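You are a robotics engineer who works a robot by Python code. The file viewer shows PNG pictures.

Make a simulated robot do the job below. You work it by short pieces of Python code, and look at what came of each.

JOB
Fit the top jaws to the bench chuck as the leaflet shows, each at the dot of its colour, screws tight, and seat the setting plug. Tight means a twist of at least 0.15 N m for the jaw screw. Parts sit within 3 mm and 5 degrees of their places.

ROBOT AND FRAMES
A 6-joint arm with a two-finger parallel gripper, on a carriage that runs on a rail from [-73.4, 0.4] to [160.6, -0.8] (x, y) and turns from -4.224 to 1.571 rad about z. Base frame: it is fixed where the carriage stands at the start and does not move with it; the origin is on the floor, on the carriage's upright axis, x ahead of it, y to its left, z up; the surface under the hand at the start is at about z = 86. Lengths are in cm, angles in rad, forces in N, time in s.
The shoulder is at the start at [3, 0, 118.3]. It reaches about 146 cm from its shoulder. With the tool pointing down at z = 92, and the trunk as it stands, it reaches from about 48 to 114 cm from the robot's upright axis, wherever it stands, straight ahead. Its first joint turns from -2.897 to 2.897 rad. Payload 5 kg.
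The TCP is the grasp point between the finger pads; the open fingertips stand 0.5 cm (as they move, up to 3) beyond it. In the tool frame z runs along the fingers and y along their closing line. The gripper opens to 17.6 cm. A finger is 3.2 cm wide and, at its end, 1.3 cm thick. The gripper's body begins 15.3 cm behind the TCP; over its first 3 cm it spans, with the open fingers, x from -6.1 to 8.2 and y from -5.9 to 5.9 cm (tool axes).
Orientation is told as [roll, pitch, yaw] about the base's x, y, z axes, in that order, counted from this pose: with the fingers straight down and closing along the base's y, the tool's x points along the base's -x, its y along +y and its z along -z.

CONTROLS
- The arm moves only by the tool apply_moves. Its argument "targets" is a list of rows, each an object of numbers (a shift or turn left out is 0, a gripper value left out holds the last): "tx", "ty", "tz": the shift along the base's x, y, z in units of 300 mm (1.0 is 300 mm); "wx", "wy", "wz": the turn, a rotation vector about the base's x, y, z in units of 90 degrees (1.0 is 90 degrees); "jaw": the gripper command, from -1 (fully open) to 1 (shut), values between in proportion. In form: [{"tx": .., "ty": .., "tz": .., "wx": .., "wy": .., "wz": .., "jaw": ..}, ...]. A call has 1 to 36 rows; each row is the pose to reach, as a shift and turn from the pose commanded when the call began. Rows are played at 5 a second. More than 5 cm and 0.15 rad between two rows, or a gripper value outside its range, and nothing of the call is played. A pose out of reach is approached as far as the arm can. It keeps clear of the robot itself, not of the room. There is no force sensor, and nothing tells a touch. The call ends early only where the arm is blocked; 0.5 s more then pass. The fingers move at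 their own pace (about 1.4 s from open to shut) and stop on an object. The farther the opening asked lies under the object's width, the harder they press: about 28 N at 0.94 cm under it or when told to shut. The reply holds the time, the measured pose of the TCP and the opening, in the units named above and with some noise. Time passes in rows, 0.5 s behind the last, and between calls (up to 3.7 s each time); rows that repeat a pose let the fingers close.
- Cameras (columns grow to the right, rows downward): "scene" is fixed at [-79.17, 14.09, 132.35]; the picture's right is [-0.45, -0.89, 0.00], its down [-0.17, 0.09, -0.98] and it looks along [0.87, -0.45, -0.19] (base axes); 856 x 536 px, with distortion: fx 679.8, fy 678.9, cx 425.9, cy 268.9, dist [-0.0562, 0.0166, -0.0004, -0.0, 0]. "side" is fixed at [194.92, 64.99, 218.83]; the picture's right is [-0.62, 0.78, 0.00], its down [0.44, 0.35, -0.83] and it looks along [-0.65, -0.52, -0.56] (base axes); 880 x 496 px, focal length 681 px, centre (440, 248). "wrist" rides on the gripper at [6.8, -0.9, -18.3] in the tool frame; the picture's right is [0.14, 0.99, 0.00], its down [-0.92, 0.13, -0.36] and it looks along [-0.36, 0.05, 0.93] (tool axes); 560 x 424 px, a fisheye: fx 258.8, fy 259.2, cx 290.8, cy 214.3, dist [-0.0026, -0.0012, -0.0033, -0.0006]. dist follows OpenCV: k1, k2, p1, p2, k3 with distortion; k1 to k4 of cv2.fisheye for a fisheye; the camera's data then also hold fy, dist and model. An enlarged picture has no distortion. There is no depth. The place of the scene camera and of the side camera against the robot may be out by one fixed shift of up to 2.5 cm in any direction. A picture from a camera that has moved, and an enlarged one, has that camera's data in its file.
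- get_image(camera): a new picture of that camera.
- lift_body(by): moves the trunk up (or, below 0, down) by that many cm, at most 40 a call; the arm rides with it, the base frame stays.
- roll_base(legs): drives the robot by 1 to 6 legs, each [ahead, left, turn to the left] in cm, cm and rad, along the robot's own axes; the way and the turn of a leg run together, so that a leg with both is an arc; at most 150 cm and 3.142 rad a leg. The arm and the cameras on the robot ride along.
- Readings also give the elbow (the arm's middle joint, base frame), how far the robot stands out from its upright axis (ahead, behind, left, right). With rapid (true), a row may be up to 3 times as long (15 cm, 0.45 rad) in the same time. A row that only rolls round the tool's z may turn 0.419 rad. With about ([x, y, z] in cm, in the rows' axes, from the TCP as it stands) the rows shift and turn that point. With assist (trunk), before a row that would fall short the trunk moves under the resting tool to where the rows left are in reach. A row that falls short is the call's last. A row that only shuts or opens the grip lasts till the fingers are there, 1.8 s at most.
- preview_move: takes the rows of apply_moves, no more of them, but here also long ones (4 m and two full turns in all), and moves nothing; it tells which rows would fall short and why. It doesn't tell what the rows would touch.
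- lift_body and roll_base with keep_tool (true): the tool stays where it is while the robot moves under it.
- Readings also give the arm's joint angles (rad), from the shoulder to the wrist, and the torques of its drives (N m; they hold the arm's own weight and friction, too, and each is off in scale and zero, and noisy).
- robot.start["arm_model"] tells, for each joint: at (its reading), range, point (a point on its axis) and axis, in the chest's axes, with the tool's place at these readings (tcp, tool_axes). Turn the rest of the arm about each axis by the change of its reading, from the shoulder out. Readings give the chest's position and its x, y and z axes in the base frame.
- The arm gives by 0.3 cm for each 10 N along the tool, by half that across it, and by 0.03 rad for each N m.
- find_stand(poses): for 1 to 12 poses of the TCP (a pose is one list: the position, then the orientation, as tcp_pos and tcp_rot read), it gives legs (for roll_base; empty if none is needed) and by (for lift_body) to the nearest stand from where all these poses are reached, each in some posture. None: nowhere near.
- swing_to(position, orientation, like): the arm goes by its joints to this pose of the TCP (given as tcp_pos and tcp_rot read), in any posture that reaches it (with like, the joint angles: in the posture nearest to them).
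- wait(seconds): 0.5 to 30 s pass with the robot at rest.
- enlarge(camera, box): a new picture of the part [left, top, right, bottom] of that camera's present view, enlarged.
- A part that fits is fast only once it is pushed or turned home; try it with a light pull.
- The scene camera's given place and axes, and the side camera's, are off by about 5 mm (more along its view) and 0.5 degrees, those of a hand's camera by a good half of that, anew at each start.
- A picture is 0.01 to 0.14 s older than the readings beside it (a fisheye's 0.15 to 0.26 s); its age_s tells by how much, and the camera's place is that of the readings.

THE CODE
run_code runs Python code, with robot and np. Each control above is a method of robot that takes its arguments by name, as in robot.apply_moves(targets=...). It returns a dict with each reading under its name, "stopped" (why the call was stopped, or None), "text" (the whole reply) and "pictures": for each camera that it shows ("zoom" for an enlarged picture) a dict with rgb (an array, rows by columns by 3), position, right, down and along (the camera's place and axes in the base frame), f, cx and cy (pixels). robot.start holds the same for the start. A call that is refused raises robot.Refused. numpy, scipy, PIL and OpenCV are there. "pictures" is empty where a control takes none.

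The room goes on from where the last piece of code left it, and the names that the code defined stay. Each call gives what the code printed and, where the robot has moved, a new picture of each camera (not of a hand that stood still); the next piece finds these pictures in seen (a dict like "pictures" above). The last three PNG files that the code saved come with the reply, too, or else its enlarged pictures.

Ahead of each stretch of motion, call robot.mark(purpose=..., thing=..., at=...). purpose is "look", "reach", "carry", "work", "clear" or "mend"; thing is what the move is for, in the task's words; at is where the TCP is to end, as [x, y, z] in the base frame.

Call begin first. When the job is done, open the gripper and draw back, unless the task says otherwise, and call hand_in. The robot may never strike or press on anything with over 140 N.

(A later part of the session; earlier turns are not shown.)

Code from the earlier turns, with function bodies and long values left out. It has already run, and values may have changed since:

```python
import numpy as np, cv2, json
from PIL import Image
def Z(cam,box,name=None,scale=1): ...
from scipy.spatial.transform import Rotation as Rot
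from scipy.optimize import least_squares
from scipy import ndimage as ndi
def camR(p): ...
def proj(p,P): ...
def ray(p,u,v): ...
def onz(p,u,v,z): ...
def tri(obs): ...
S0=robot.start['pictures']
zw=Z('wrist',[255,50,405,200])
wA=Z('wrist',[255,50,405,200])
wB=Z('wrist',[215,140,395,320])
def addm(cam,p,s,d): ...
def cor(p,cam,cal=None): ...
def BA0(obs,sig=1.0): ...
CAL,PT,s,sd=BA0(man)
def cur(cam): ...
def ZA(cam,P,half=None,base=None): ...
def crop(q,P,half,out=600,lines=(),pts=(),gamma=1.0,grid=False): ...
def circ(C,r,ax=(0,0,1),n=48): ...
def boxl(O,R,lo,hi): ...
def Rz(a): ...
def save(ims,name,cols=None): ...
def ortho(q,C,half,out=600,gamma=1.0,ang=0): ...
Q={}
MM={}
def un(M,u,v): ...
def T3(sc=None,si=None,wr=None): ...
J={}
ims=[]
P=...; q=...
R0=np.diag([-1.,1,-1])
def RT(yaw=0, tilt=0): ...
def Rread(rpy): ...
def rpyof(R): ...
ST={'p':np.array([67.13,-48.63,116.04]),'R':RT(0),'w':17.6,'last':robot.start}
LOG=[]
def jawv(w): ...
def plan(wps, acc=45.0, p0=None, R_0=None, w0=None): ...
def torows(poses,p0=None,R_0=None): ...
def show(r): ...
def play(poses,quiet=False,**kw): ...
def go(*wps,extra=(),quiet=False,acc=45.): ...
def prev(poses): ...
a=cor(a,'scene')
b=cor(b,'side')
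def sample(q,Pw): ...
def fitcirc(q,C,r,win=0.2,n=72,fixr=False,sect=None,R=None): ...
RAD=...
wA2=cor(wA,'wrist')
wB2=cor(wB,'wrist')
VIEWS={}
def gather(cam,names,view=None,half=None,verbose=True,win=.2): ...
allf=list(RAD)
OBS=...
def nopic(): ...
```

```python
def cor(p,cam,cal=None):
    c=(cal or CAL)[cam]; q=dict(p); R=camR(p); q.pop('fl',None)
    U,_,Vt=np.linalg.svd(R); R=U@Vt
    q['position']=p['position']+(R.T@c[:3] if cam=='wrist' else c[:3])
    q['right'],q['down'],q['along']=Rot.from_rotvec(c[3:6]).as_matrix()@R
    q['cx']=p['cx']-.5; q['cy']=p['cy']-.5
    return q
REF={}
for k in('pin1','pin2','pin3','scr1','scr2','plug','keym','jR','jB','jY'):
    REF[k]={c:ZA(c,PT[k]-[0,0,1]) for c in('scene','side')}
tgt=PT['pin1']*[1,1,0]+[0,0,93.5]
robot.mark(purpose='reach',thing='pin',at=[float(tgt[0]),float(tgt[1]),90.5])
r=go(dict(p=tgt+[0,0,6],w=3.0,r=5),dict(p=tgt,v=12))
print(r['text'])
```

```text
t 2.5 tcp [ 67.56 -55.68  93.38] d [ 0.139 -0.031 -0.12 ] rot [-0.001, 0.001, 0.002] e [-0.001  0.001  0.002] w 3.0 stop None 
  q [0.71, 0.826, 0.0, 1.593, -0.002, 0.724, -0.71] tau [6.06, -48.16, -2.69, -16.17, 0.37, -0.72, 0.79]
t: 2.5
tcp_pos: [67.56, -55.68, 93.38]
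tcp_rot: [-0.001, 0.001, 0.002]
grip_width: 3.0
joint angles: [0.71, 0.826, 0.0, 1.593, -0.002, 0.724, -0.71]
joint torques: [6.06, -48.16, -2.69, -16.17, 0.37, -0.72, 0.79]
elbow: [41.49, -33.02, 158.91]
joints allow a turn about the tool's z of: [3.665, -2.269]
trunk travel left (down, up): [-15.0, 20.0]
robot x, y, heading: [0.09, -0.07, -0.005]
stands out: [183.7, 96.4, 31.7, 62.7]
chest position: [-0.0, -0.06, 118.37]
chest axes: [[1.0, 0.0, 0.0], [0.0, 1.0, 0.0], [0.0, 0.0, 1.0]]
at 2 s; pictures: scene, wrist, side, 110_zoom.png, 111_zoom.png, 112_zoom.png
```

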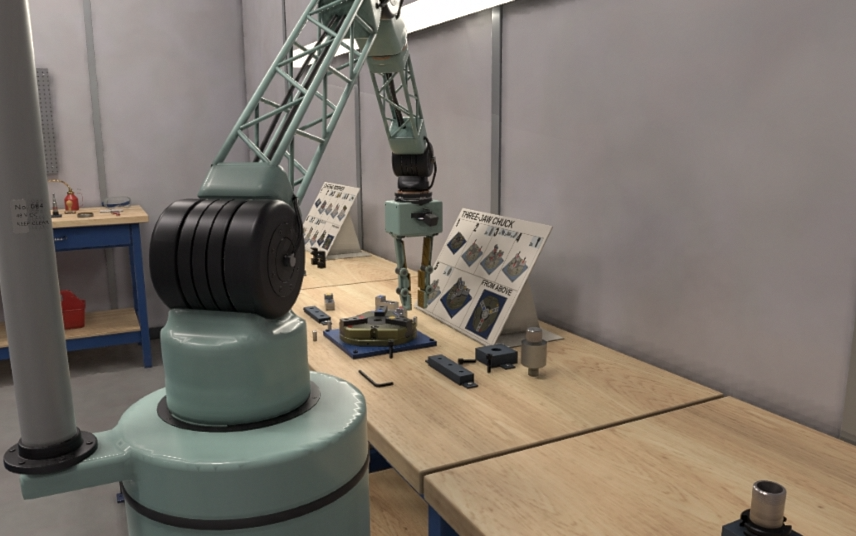

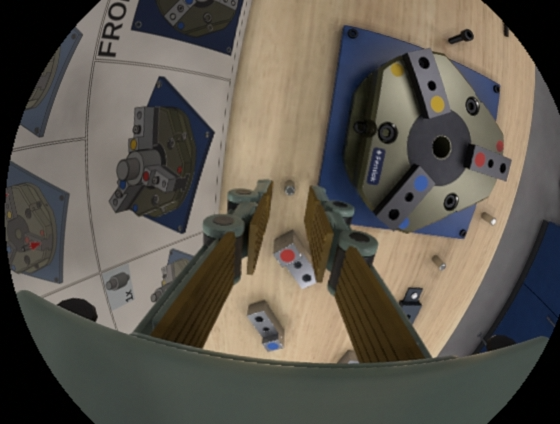

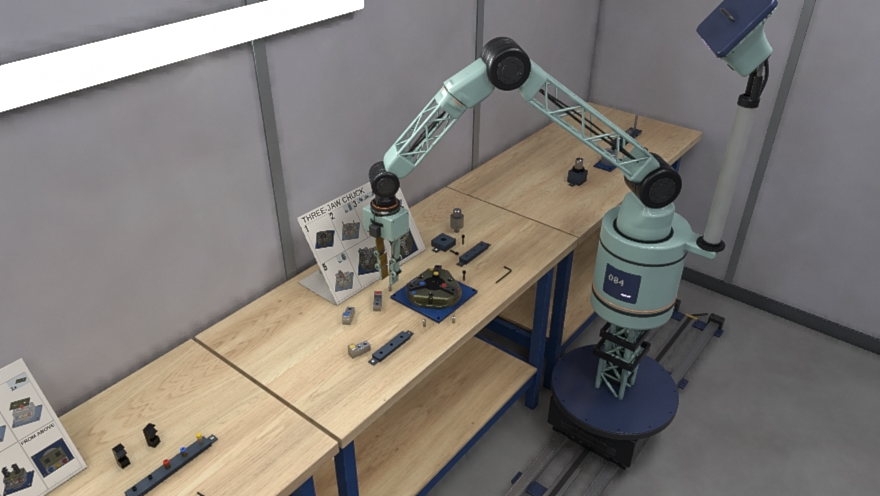

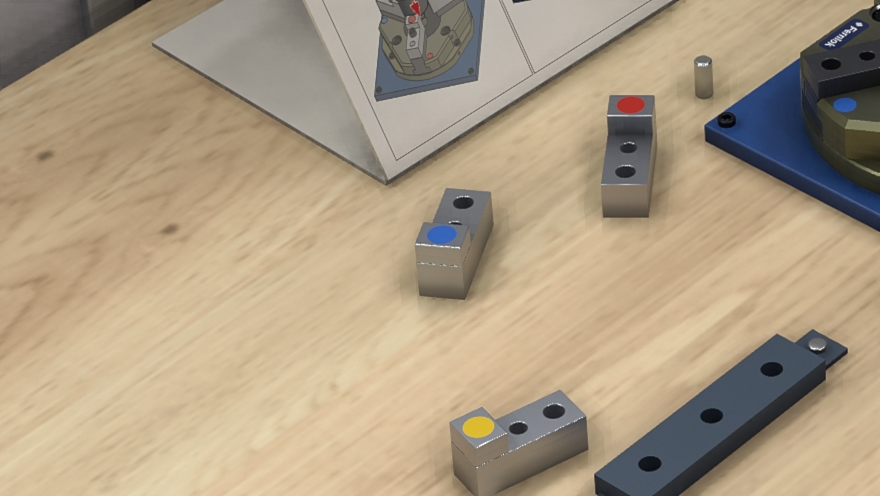

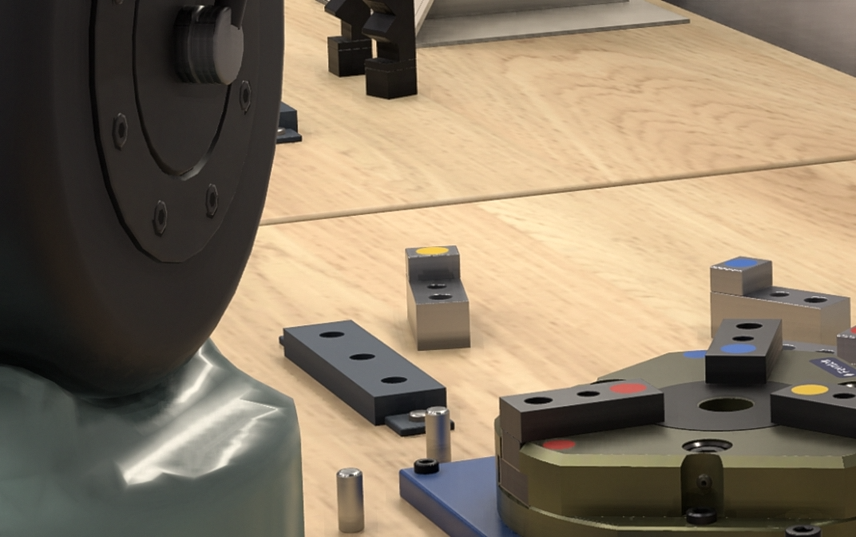

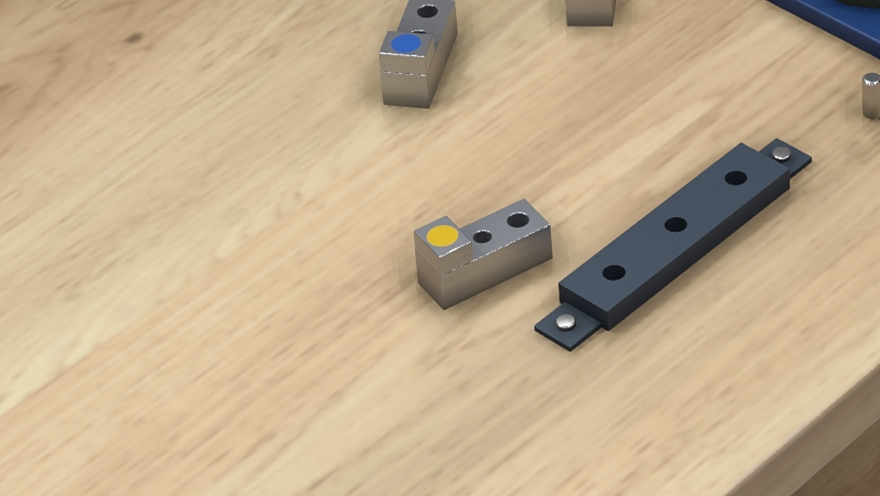

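```python
b=cur('wrist'); print(b['position'],b['right'],b['down'],b['age_s'], r['pictures']['wrist']['position'])
OBS1=gather('wrist',[k for k in allf if k[0] in 'dpsbjh' and k not in('jY','hsY','hpY','blk')],'v1',win=.3)
P=np.array([67.5,-55.65,91.])
Q={};MM={};ims=[]
for cam in('scene','side','wrist'):
    Q[cam]=ZA(cam,P,half=50 if cam=='wrist' else None); ims.append(crop(Q[cam],P,4.,700)); MM[cam]=crop.M
save(ims,'a.png')
```

```text
Traceback (most recent call last):
  File "code14", line 2, in <module>
    b=cur('wrist'); print(b['position'],b['right'],b['down'],b['age_s'], r['pictures']['wrist']['position'])
                                                                         ~~~~~~~~~~~~~^^^^^^^^^
KeyError: 'wrist'
at 2 s; pictures: none, as the robot has not moved
```

```python
b=cur('wrist'); print(b['position'],b['right'],b['down'],b['age_s'],seen.keys())
OBS1=gather('wrist',[k for k in allf if k[0] in 'dpsbjh' and k not in('jY','hsY','hpY','blk')],'v1',win=.3)
P=np.array([67.5,-55.65,91.])
Q={};MM={};ims=[]
for cam in('scene','side','wrist'):
    Q[cam]=ZA(cam,P,half=50 if cam=='wrist' else None); ims.append(crop(Q[cam],P,4.,660)); MM[cam]=crop.M
save(ims,'a.png')
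```

```text
[ 60.91 -56.5  111.8 ] [-0.14  0.99  0.  ] [0.924 0.131 0.36 ] 0.222 dict_keys(['scene', 'wrist', 'side'])
wrist dY [ 0.008 -0.003] r 0.694 e 0.001 
wrist dR [-0.011  0.002] r 0.693 e 0.001 
wrist dB [0.022 0.019] r 0.696 e 0.001 
wrist pY [-0.003 -0.004] r 0.541 e 0.002 
wrist pR [ 0.016 -0.021] r 0.533 e 0.004 
wrist pB [0.007 0.006] r 0.534 e 0.001 
wrist sY [-0.004  0.003] r 0.443 e 0.001 
wrist sR [-0.001 -0.003] r 0.435 e 0.004 
wrist sB [0.003 0.01 ] r 0.436 e 0.003 
wrist jR [ 0.032 -0.003] r 0.744 e 0.001 
wrist jB [0.082 0.002] r 0.746 e 0.001 
wrist bY [ 0.004 -0.029] r 0.595 e 0.002 
wrist bR [ 0.011 -0.048] r 0.594 e 0.002 
wrist bB [-0.037 -0.029] r 0.597 e 0.001 
wrist hsR [ 0.    -0.025] r 0.455 e 0.002 
wrist hpR [ 0.009 -0.039] r 0.544 e 0.002 
wrist hpB [ 0.018 -0.02 ] r 0.538 e 0.003 
wrist hsB [ 0.008 -0.023] r 0.451 e 0.003
at 2 s; pictures: a.png
```

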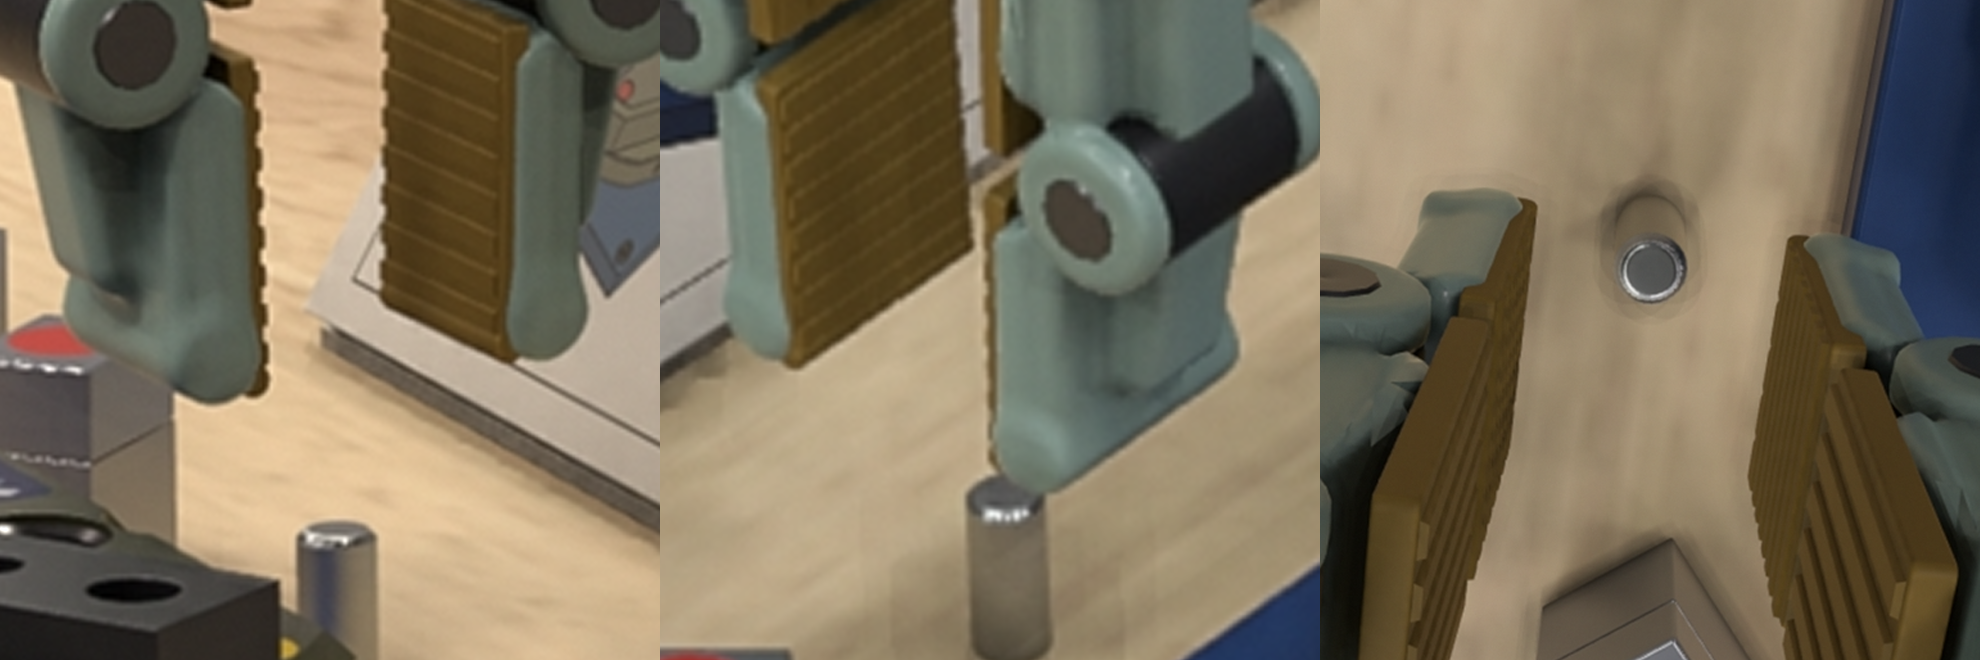

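```python
def T3(sc=None,si=None,wr=None,o=660):
    ob=[]
    for cam,t,off in(('scene',sc,0),('side',si,o),('wrist',wr,2*o)):
        if t: ob.append((Q[cam],)+un(MM[cam],t[0]-off,t[1]))
    return tri(ob)
print(T3((503,361),(972,247),(1536,202))); print(T3((383,298),(800,365))); print(T3((267,392),None,(1789,238)))
print(T3((336,528),(1005,490),(1653,270)))
def camtool(b):
    # tool pose implied by a wrist picture's camera data
    Rc=camR(b); U,_,Vt=np.linalg.svd(Rc); Rc=U@Vt
    R=Rc.T@CT_R; return b['position']-R@CT_p,R
Rs=Rread([0,0,0]); U,_,Vt=np.linalg.svd(camR(S0['wrist'])); print((U@Vt)@Rs); U,_,Vt=np.linalg.svd(camR(b)); print((U@Vt)@Rs)
print(repr(b['right']*1000),b['down']*1000,b['along']*1000)
am=robot.start['arm_model']
def FK(qv,chest=(0,-.06,118.37)):
    R=np.eye(3); t=np.zeros(3)
    for a0,a,pt,ax in zip(am['at'],qv,am['point'],am['axis']):
        ax=np.array(ax,float)
        if np.linalg.norm(ax)<.5: continue
        Rj=Rot.from_rotvec(ax/np.linalg.norm(ax)*(a-a0)).as_matrix(); pt=np.array(pt)
        t=t+R@(pt-Rj@pt); R=R@Rj
    return R@np.array(am['tcp'])+t+chest,R@np.array(am['tool_axes']).T
print(FK(r['joint angles'])[0],FK(robot.start['joint angles'])[0])
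nopic()
```

```text
(array([ 66.124, -57.236,  90.745]), [0.06063997350915593, 0.030752109100641103, 0.06117334477392274])
(array([ 69.241, -57.202,  90.796]), [0.032471665169419336, 0.032471665169418254])
(array([ 66.201, -54.151,  90.714]), [0.01690041038680947, 0.01690041038683165])
(array([ 67.413, -55.631,  88.548]), [0.028029081628292225, 0.018481248134705794, 0.02826550536075552])
[[ 0.139  0.99   0.002]
 [-0.923  0.13  -0.363]
 [-0.36   0.049  0.932]]
[[ 0.14   0.99  -0.   ]
 [-0.924  0.131 -0.36 ]
 [-0.356  0.051  0.933]]
array([-140.1,  990.1,    0.4]) [923.7 130.6 360.1] [ 356.5   50.9 -933. ]
[ 67.623 -55.66   93.484] [ 67.235 -48.687 115.999]
at 2 s; pictures: none, as the robot has not moved
```

```python
ims=[]
for k in('pB','sB','pY'):
    q=ZA('wrist',PT[k],half=20); ims.append(crop(q,PT[k],1.2,500,gamma=.45))
for k in('pB','sB','pY'):
    q=ZA('wrist',PT[k],half=20); ims.append(crop(q,PT[k],1.2,500,gamma=.45,lines=[circ(PT[k]-[0,0,d],RAD[k]) for d in(0,.8,1.2)]))
save(ims,'a.png',3)
z=Z('wrist',[90,60,230,240]); Image.fromarray(z['rgb']).resize((1000,1000),Image.LANCZOS).save('b.png')
```

```text
at 2 s; pictures: a.png, b.png
```

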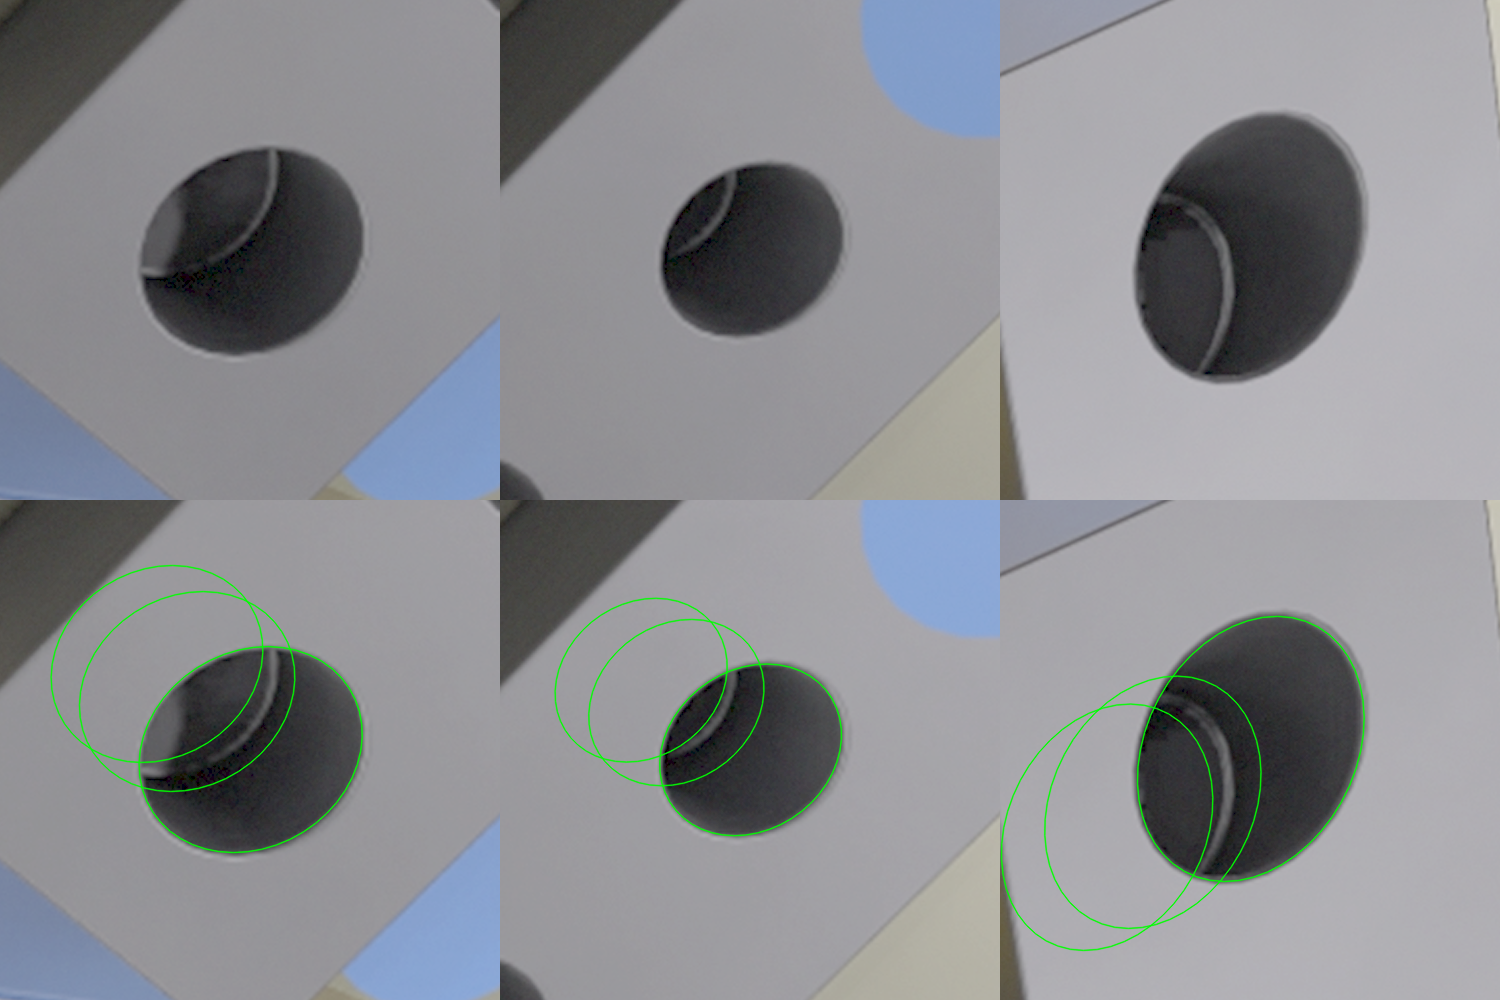

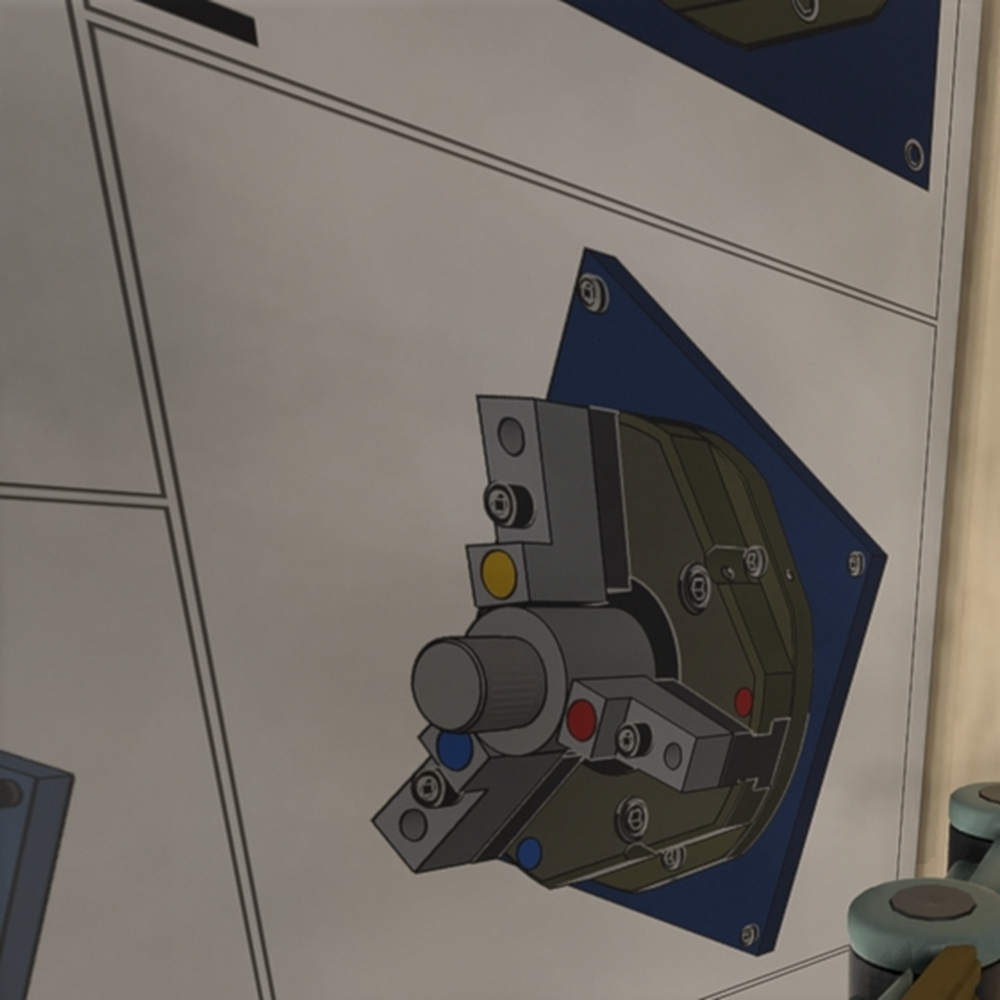

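```python
def setcam(p,pos,R):
    q=dict(p); q.pop('fl',None); q['position']=np.array(pos); q['right'],q['down'],q['along']=R; q['cx']=p['cx']-.5; q['cy']=p['cy']-.5; return q
WP={'pose':None,'t':None}
def ZA(cam,P,half=None,base=None):
    base=base or (cur(cam) if cam=='wrist' else S0[cam])
    use=cam=='wrist' and WP['t']==len(LOG)
    u,v=proj(setcam(base,*WP['pose']) if use else cor(base,cam),P)[0]; H,W=base['rgb'].shape[:2]
    if cam=='wrist': hw=hh=half or 30
    else: hw=half or W/12; hh=hw*H/W
    b=[max(0,u-hw),max(0,v-hh),min(W,u+hw),min(H,v+hh)]
    p=Z(cam,[int(round(t)) for t in b]); q=setcam(p,*WP['pose']) if use else cor(p,cam); q['raw']=p; q['cam']=cam
    return q
def pnp(obs,base):
    c=cor(base,'wrist'); p0=c['position']; Rc=camR(c)
    def res(x):
        R=Rot.from_rotvec(x[3:]).as_matrix()@Rc
        return np.r_[np.concatenate([(proj(setcam(o[1],p0+x[:3],R),PT[o[2]])[0]-o[3:5])/o[1]['f']/0.0003 for o in obs]),x[:3]/.15,x[3:]/.003]
    s=least_squares(res,np.zeros(6),loss='cauchy',f_scale=2)
    return p0+s.x[:3],Rot.from_rotvec(s.x[3:]).as_matrix()@Rc,s
def BA(obs):
    global CAL
    names=sorted(set(o[2] for o in obs)); ix={n:i for i,n in enumerate(names)}; vs=sorted(set(o[5] for o in obs if o[5])); iv={n:i for i,n in enumerate(vs)}
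    X0=np.array([PT[n] for n in names]); nv=len(vs); groups={}
    for o in obs: groups.setdefault((o[0],o[5],o[1]['f'],o[1]['cx'],o[1]['cy']),[]).append(o)
    G=[(g[0],np.array([ix[o[2]] for o in g]),np.array([o[3:5] for o in g],float)) for g in groups.values()]
    def unpack(x): return {'scene':x[0:6],'side':x[6:12],'wrist':x[12:18]},x[18:21],x[21:21+6*nv].reshape(-1,6),x[21+6*nv:].reshape(-1,3)
    def res(x):
        cal,sh,dv,X=unpack(x); r=[]
        for o,ii,uv in G:
            c=dict(cal)
            if o[0]=='wrist': c['wrist']=cal['wrist']+dv[iv[o[5]]]
            sg=0.0002*o[1]['f'] if o[0]=='wrist' else .35
            r.append(((proj(cor(o[1],o[0],c),X[ii])-uv)/sg).ravel())
        for c in('scene','side'): r+=[(cal[c][:3]-sh)/0.45,cal[c][3:]/0.006]
        r+=[cal['wrist'][:3]/0.2,cal['wrist'][3:]/0.0035,sh/1.2,(dv/[.05,.05,.05,.0015,.0015,.0015]).ravel(),(X-X0).ravel()/1.]
        for grp in (('dY','dR','dB'),('pY','pR','pB','sY','sR','sB'),('jY','jR','jB'),('bY','bR','bB'),('r1a','r1b','r1c'),('r2a','r2b','r2c'),('hsR','hpR','hsB','hpB','hsY','hpY')):
            z=np.array([X[ix[g],2] for g in grp if g in ix])
            if len(z): r.append((z-z.mean())/0.004)
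        return np.concatenate(r)
    s=least_squares(res,np.r_[CAL['scene'],CAL['side'],CAL['wrist'],1.1,1.1,.3,np.zeros(6*nv),X0.ravel()],loss='soft_l1',f_scale=1.5,x_scale='jac')
    cal,sh,dv,X=unpack(s.x); print('rms',np.sqrt(np.mean(s.fun[:2*len(obs)]**2))); 
    return {k:v.copy() for k,v in cal.items()},{n:X[i].copy() for n,i in ix.items()},dict(zip(vs,dv))
OBS+=OBS1
cal,X,dv=BA(OBS); print(cal,dv)
dd=np.mean([X[k]-PT[k] for k in('dY','dR','dB','pY','pR','pB')],0); print('shift',dd)
for k in X: print(k,X[k],X[k]-PT[k])
```

```text
rms 0.18117615361856174
{'scene': array([ 1.251,  1.154,  0.332,  0.001,  0.001, -0.007]), 'side': array([ 0.96 ,  1.374,  0.802, -0.005, -0.001,  0.003]), 'wrist': array([-0.054, -0.04 ,  0.009, -0.001, -0.002, -0.004])} {'v0': array([-0.001, -0.022, -0.006,  0.   ,  0.001,  0.   ]), 'v1': array([-0.002,  0.019,  0.007, -0.001, -0.001, -0.001])}
shift [0.008 0.038 0.027]
bB [ 68.224 -44.867  91.097] [-0.032  0.012 -0.003]
bR [ 58.548 -35.233  91.097] [ 0.011  0.053 -0.003]
bY [ 55.054 -48.439  91.097] [-0.005  0.02  -0.003]
blk [ 35.564 -58.721  88.764] [0.022 0.03  0.01 ]
dB [ 64.062 -44.862  92.293] [0.021 0.038 0.037]
dR [ 60.63  -38.848  92.292] [-0.005  0.043  0.035]
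dY [ 57.138 -44.835  92.292] [0.01  0.03  0.033]
hpB [ 84.109 -57.183  88.361] [-0.028  0.011 -0.014]
hpR [ 77.012 -52.425  88.362] [-0.006 -0.008 -0.013]
hpY [ 92.857 -42.425  88.361] [-0.008  0.    -0.014]
hsB [ 85.83  -56.16   88.361] [-0.041  0.005 -0.014]
hsR [ 75.44  -53.662  88.361] [-0.016  0.007 -0.014]
hsY [ 94.787 -42.923  88.361] [ 0.005  0.019 -0.014]
jB [ 87.655 -55.073  89.583] [ 0.018  0.023 -0.003]
jR [ 73.762 -54.981  89.583] [0.007 0.026 0.   ]
jY [ 96.842 -43.459  89.583] [0.02  0.013 0.005]
pB [ 67.167 -46.681  92.272] [0.005 0.029 0.021]
pR [ 60.652 -35.248  92.273] [0.024 0.046 0.023]
pY [ 54.021 -46.614  92.273] [-0.007  0.04   0.014]
r1a [ 83.214 -36.962  87.47 ] [-0.005  0.018  0.022]
r1b [ 87.611 -36.984  87.47 ] [-0.001  0.028  0.022]
r1c [ 92.005 -37.005  87.47 ] [0.001 0.012 0.022]
r2a [ 38.007 -46.738  88.06 ] [0.006 0.034 0.01 ]
r2b [ 33.623 -46.721  88.061] [0.017 0.026 0.013]
r2c [ 29.228 -46.7    88.061] [0.008 0.027 0.015]
sB [ 65.446 -45.669  92.273] [0.002 0.035 0.022]
sR [ 60.642 -37.247  92.273] [0.007 0.06  0.018]
sY [ 55.754 -45.623  92.273] [-0.004  0.043  0.021]
at 2 s; pictures: none, as the robot has not moved
```

```python
CAL=cal; PT.update(X); BZ=92.273; TZ=86.16
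def gatherW(names,base,win=.25):
    got=[];zs=[]
    use=WP['t']==len(LOG); cb=setcam(base,*WP['pose']) if use else cor(base,'wrist')
    for k in names:
        u,v=proj(cb,PT[k])[0]
        if not(10<u<550 and 10<v<340): continue
        q=None
        for z in zs:
            uv=proj(z,circ(PT[k],RAD[k]+.3,n=8))
            if (uv>4).all() and (uv<556).all(): q=z;break
        if q is None: q=ZA('wrist',PT[k],half=45,base=base); zs.append(q)
        f=fitcirc(q,PT[k],RAD[k],win=win)
        if f is None or f[2]>0.006 or abs(f[1]-RAD[k])>.025: continue
        u,v=proj(q,f[0])[0]; got.append(('wrist',{a:b for a,b in q['raw'].items() if a!='rgb'},k,u,v,'v%d'%len(LOG)))
    return got
RAD.update(dY=.696,dR=.696,dB=.696,pY=.536,pR=.536,pB=.536,sY=.435,sR=.435,sB=.435,jY=.743,jR=.743,jB=.743,r1a=.557,r1b=.557,r1c=.557,blk=1.1,bY=.597,bR=.597,bB=.597,r2a=.43,r2b=.43,r2c=.43)
for c in'RBY': RAD['hs'+c]=.456; RAD['hp'+c]=.542
FEAT=['dY','dR','dB','pY','pR','pB','sY','sR','sB','bY','bR','bB','jR','jB','jY','r1a','r1b','r1c','r2a','r2b','r2c','blk']
LOCS={}
def locate(names=None,verbose=True):
    base=cur('wrist'); WP['t']=None
    ob=gatherW(names or FEAT,base)
    if len(ob)>=3: pos,R,s=pnp(ob,base); e=np.sqrt(np.mean(s.fun[:-6]**2)); dx=s.x
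    else: c=cor(base,'wrist'); pos,R=c['position'],camR(c); e=-1; dx=np.zeros(6)
    WP['pose']=(pos,R); WP['t']=len(LOG); WP['base']=base
    LOCS[len(LOG)]=dict(pos=pos,R=R,ob=ob,base={k:v for k,v in base.items() if k!='rgb'},p=ST['p'].copy(),Rc=ST['R'].copy())
    if 'CT_R' in globals():
        Rt=R.T@CT_R; pt=pos-Rt@CT_p; WP['tool']=(pt,Rt)
        if verbose: print('loc',[o[2] for o in ob],'e %.2f'%e,'dx',dx[:3],dx[3:]*1000,'\n  tool',pt,'-cmd',pt-ST['p'],'rot-cmd(mrad)',1000*Rot.from_matrix(Rt@ST['R'].T).as_rotvec())
        return pt,Rt
locate(); pos,Rc=WP['pose']
Rt=Rread([0,0.0005,0.001]); CT_R=Rc@Rt; CT_p=Rt.T@(pos-np.array([67.70,-55.66,93.5])); print(CT_p)
pt,Rt=locate()
q=ZA('wrist',[67.41,-55.62,88.56],half=20); f=fitcirc(q,[67.41,-55.62,88.56],.35,win=.06); print(f)
g=np.array([f[0][0],f[0][1],88.56-1.05+2.8]); off=pt-ST['p']
robot.mark(purpose='reach',thing='pin',at=[float(t) for t in g])
r=go(dict(p=g-off,v=8),extra=[(g-off,ST['R'],0.)])
pt,Rt=locate()
```

```text
[  6.812  -0.898 -18.269]
loc ['dY', 'dR', 'dB', 'pY', 'pR', 'pB', 'sY', 'sR', 'sB', 'bY', 'bR', 'bB', 'jR'] e 0.44 dx [ 0.015 -0.007 -0.005] [-0.426 -1.464 -0.993] 
  tool [ 67.7  -55.66  93.5 ] -cmd [ 0.279 -0.011 -0.   ] rot-cmd(mrad) [-0.009  0.505  1.005]
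(array([ 67.424, -55.611,  88.56 ]), np.float64(0.3397774775753897), 0.003326748667565743)
t 4.2 tcp [ 67.32 -55.55  90.19] d [ 0.175  0.05  -0.12 ] rot [0.001, 0.001, 0.002] e [0.001 0.001 0.002] w 1.02 stop None 
  q [0.712, 0.857, 0.0, 1.607, -0.002, 0.679, -0.712] tau [4.06, -50.26, -4.34, -14.31, -0.07, -0.41, 0.82]
loc ['dY', 'dR', 'dB', 'pY', 'pR', 'pB', 'sY', 'sR', 'sB', 'bY', 'bR', 'jR', 'r1a'] e 0.47 dx [-0.016  0.036 -0.061] [-0.304  2.24   1.967] 
  tool [ 67.4   -55.613  90.226] -cmd [ 0.255 -0.013 -0.084] rot-cmd(mrad) [-2.98  -1.715  0.825]
at 4 s; pictures: scene, wrist, side, 163_zoom.png, 164_zoom.png, 165_zoom.png
```

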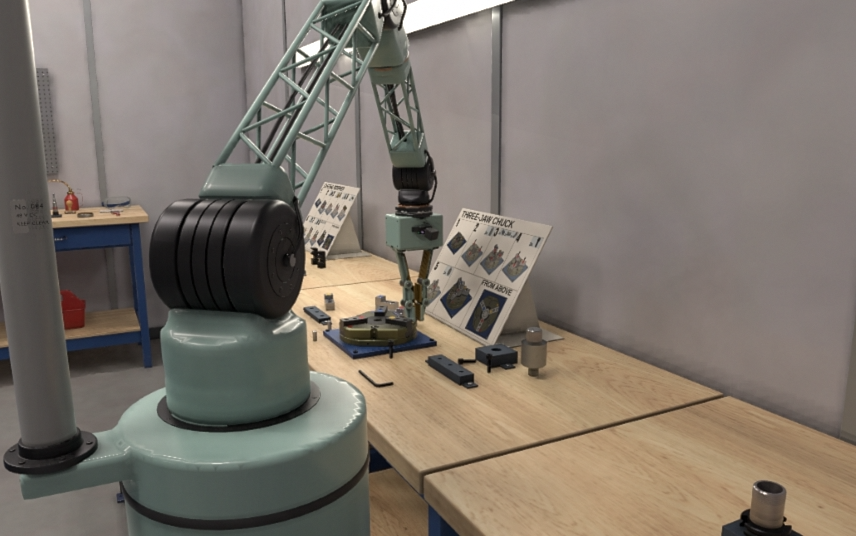

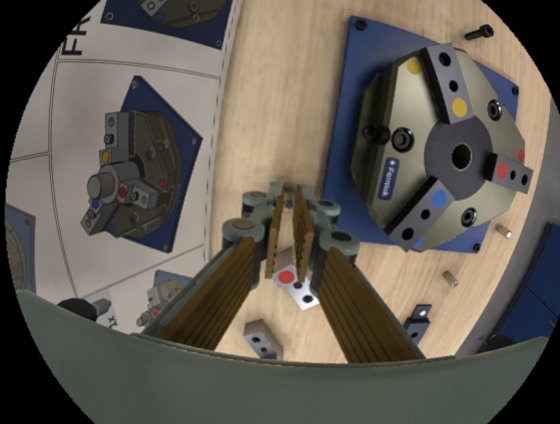

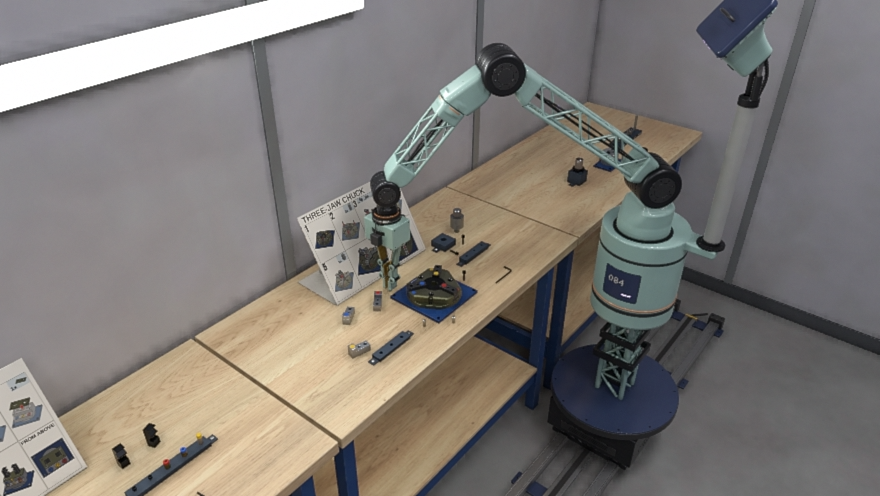

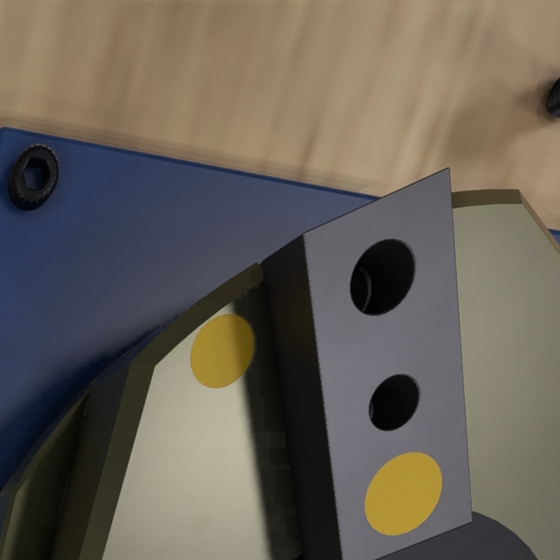

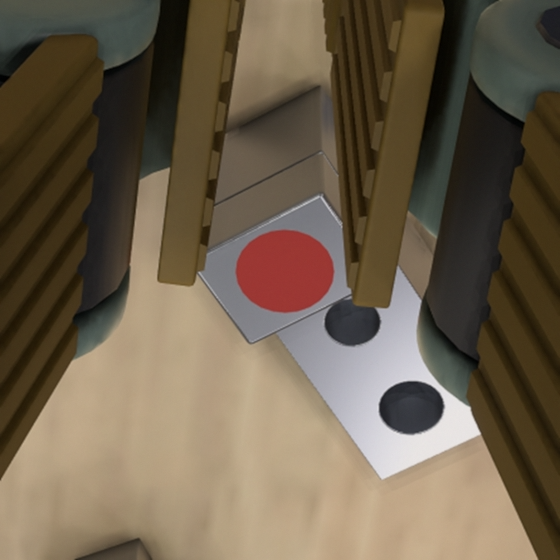

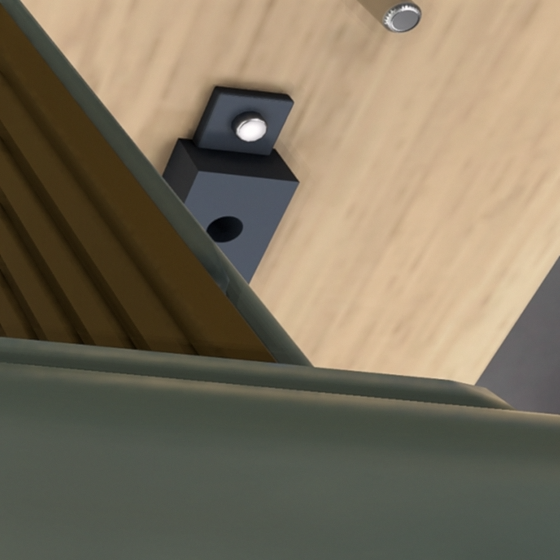

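```python
def pinlines(B,ax=np.array([0,0,1.]),L=2.4): return [circ(B+ax*L,.35,ax),circ(B+ax*.12,.5,ax)]
B=np.array([f[0][0],pt[1],TZ]); pinT=Rt.T@(B-pt); print(pinT)
q=ZA('wrist',B+[0,0,1.2],half=20); im0=crop(q,B+[0,0,1.2],1.5,500,lines=pinlines(B)); print(fitcirc(q,B+[0,0,2.4],.34,win=.06))
off=pt-ST['p']
h=PT['pY']+[0,0,.35]-Rt@pinT
robot.mark(purpose='carry',thing='pin',at=[float(t) for t in h-[0,0,1.4]])
up=ST['p']*[1,1,0]+[0,0,h[2]+2.5]
r=go(dict(p=up,r=2.5,v=16),dict(p=h-off+[0,0,2.5],r=2.2),dict(p=h-off,v=6))
pt,Rt=locate([k for k in FEAT if k not in('pY',)])
B=pt+Rt@pinT; print('pin bottom - hole',B-PT['pY'])
ims=[im0]
for cam in('wrist','scene','side'):
    q=ZA(cam,B+[0,0,.5],half=20 if cam=='wrist' else None); ims.append(crop(q,B+[0,0,.5],1.6,500,gamma=.7,lines=pinlines(B)+[circ(PT['pY'],.535)]))
save(ims,'a.png',2)
```

```text
[-0.017  0.012  4.066]
(array([ 67.401, -55.609,  88.56 ]), np.float64(0.36803104289108507), 0.004061915778296982)
t 6.7 tcp [ 53.85 -46.61  96.69] d [ 0.109 -0.009 -0.083] rot [0.001, 0.004, 0.003] e [0.001 0.004 0.003] w 1.02 stop None 
  q [0.742, 0.623, 0.0, 1.991, -0.002, 0.531, -0.742] tau [2.54, -37.41, -6.48, -12.61, 0.13, -0.69, 0.96]
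loc ['dB', 'pR', 'pB', 'sR', 'sB', 'bR', 'bB', 'r2a'] e 0.25 dx [ 0.059 -0.059  0.19 ] [ 0.035 -1.173  1.298] 
  tool [ 53.986 -46.691  96.921] -cmd [ 0.245 -0.09   0.148] rot-cmd(mrad) [0.477 0.96  1.267]
pin bottom - hole [-0.022 -0.063  0.582]
at 7 s; pictures: scene, wrist, side, a.png
```

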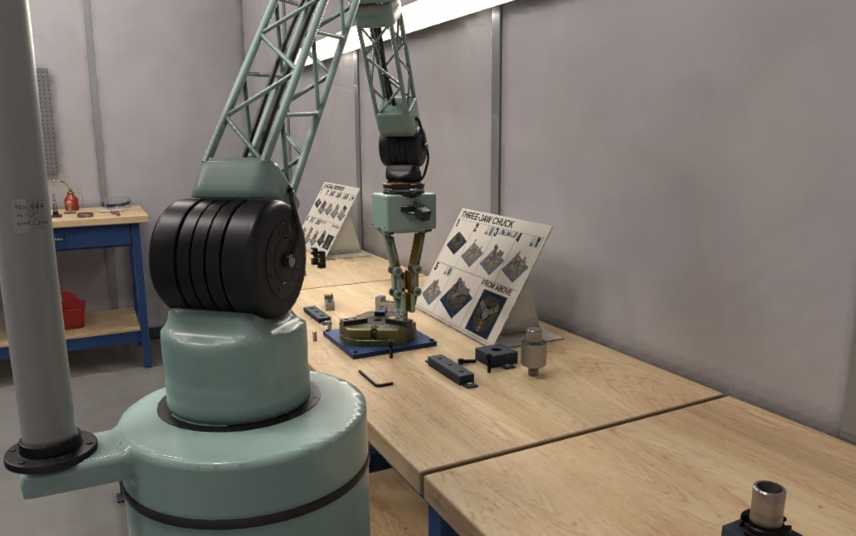

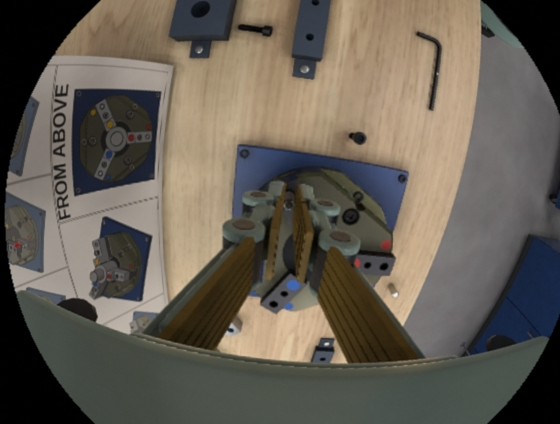

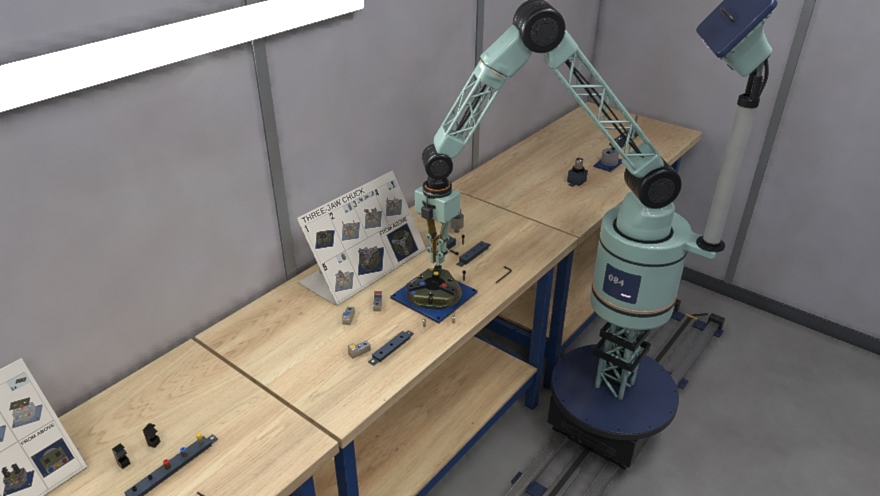

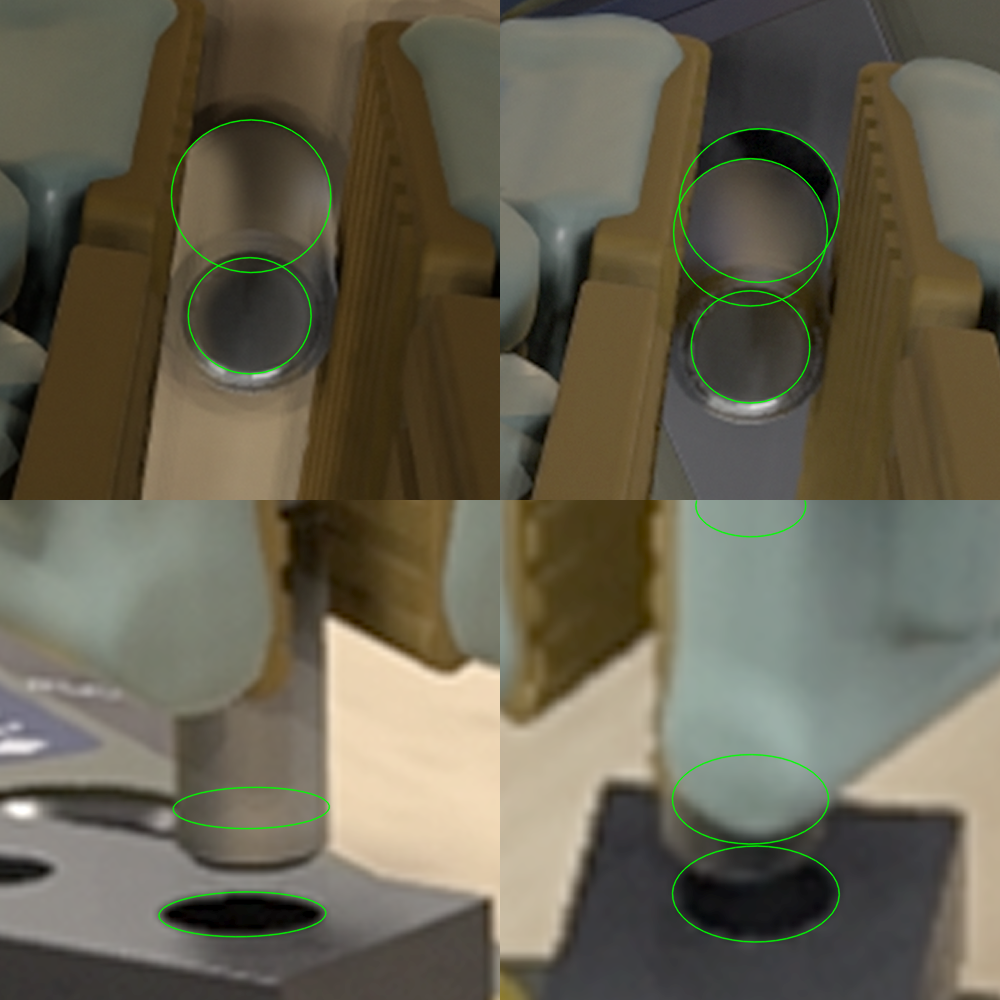

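```python
pt,Rt=locate([k for k in FEAT if k not in('pY',)]); print(WP['base']['age_s'],WP['base']['position'])
B=pt+Rt@pinT; print('pin bottom - hole',B-PT['pY'])
ims=[]
for cam in('wrist','scene','side'):
    q=ZA(cam,B+[0,0,.5],half=20 if cam=='wrist' else None); ims.append(crop(q,B+[0,0,.5],1.6,500,gamma=.7,lines=pinlines(B)+[circ(PT['pY'],.535)]))
save(ims,'a.png',3)
```

```text
loc ['dB', 'pR', 'pB', 'sR', 'sB', 'bR', 'r2a'] e 0.17 dx [ 0.052 -0.056  0.189] [ 0.277 -1.039  1.327] 
  tool [ 53.983 -46.691  96.923] -cmd [ 0.242 -0.089  0.15 ] rot-cmd(mrad) [0.376 0.702 1.245]
0.245 [ 47.16 -47.49 115.03]
pin bottom - hole [-0.024 -0.063  0.583]
at 7 s; pictures: a.png
```

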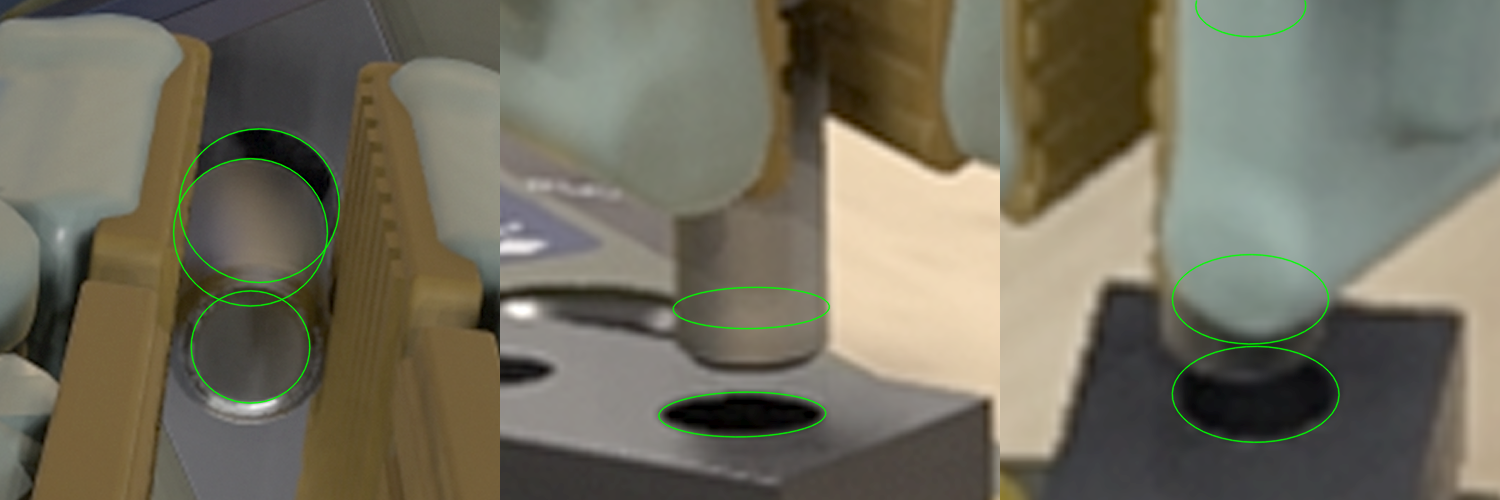

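```python
def hold(n=2): return [(ST['p'].copy(),ST['R'],ST['w'])]*n
def goh(*wps,n=2,acc=45.,quiet=False,after=()):
    ps=plan(list(wps),acc=acc); return play(ps+[ps[-1]]*n+list(after),quiet)
p0=ST['p'].copy()
robot.mark(purpose='carry',thing='pin',at=[54.02,-46.61,95.2])
r=goh(dict(p=p0+[-.005,.085,-.15],v=1.,r=.05),dict(p=p0+[-.005,.085,-.8],v=1.5))
pt,Rt=locate([k for k in FEAT if k not in('pY',)])
B=pt+Rt@pinT; print('pin bottom - hole',B-PT['pY'])
def views(P,lines,half=1.6,cams=('wrist','scene','side'),gamma=.7,out=500,name='a.png',wh=20):
    ims=[]
    for cam in cams:
        q=ZA(cam,P,half=wh if cam=='wrist' else None); Q[cam]=q; ims.append(crop(q,P,half,out,gamma=gamma,lines=lines)); MM[cam]=crop.M
    if name: save(ims,name)
    return ims
views(PT['pY']+[0,0,.6],pinlines(B)+[circ(PT['pY'],.535)]);
```

```text
t 7.9 tcp [ 53.83 -46.63  95.92] d [ 0.094 -0.114 -0.053] rot [-0.001, 0.004, 0.003] e [-0.001  0.004  0.003] w 1.02 stop None 
  q [0.74, 0.632, 0.0, 1.997, -0.003, 0.515, -0.738] tau [2.4, -39.74, -6.06, -11.74, 0.15, -0.74, 0.8]
loc ['dB', 'pR', 'pB', 'sR', 'sB', 'bR', 'bB', 'r2a'] e 0.83 dx [-0.004 -0.056  0.083] [ 2.568 -1.197  0.938] 
  tool [ 53.995 -46.592  95.921] -cmd [ 0.259 -0.076 -0.052] rot-cmd(mrad) [-1.602 -0.297  1.971]
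pin bottom - hole [-0.007  0.028 -0.418]
at 8 s; pictures: scene, wrist, side, a.png
```

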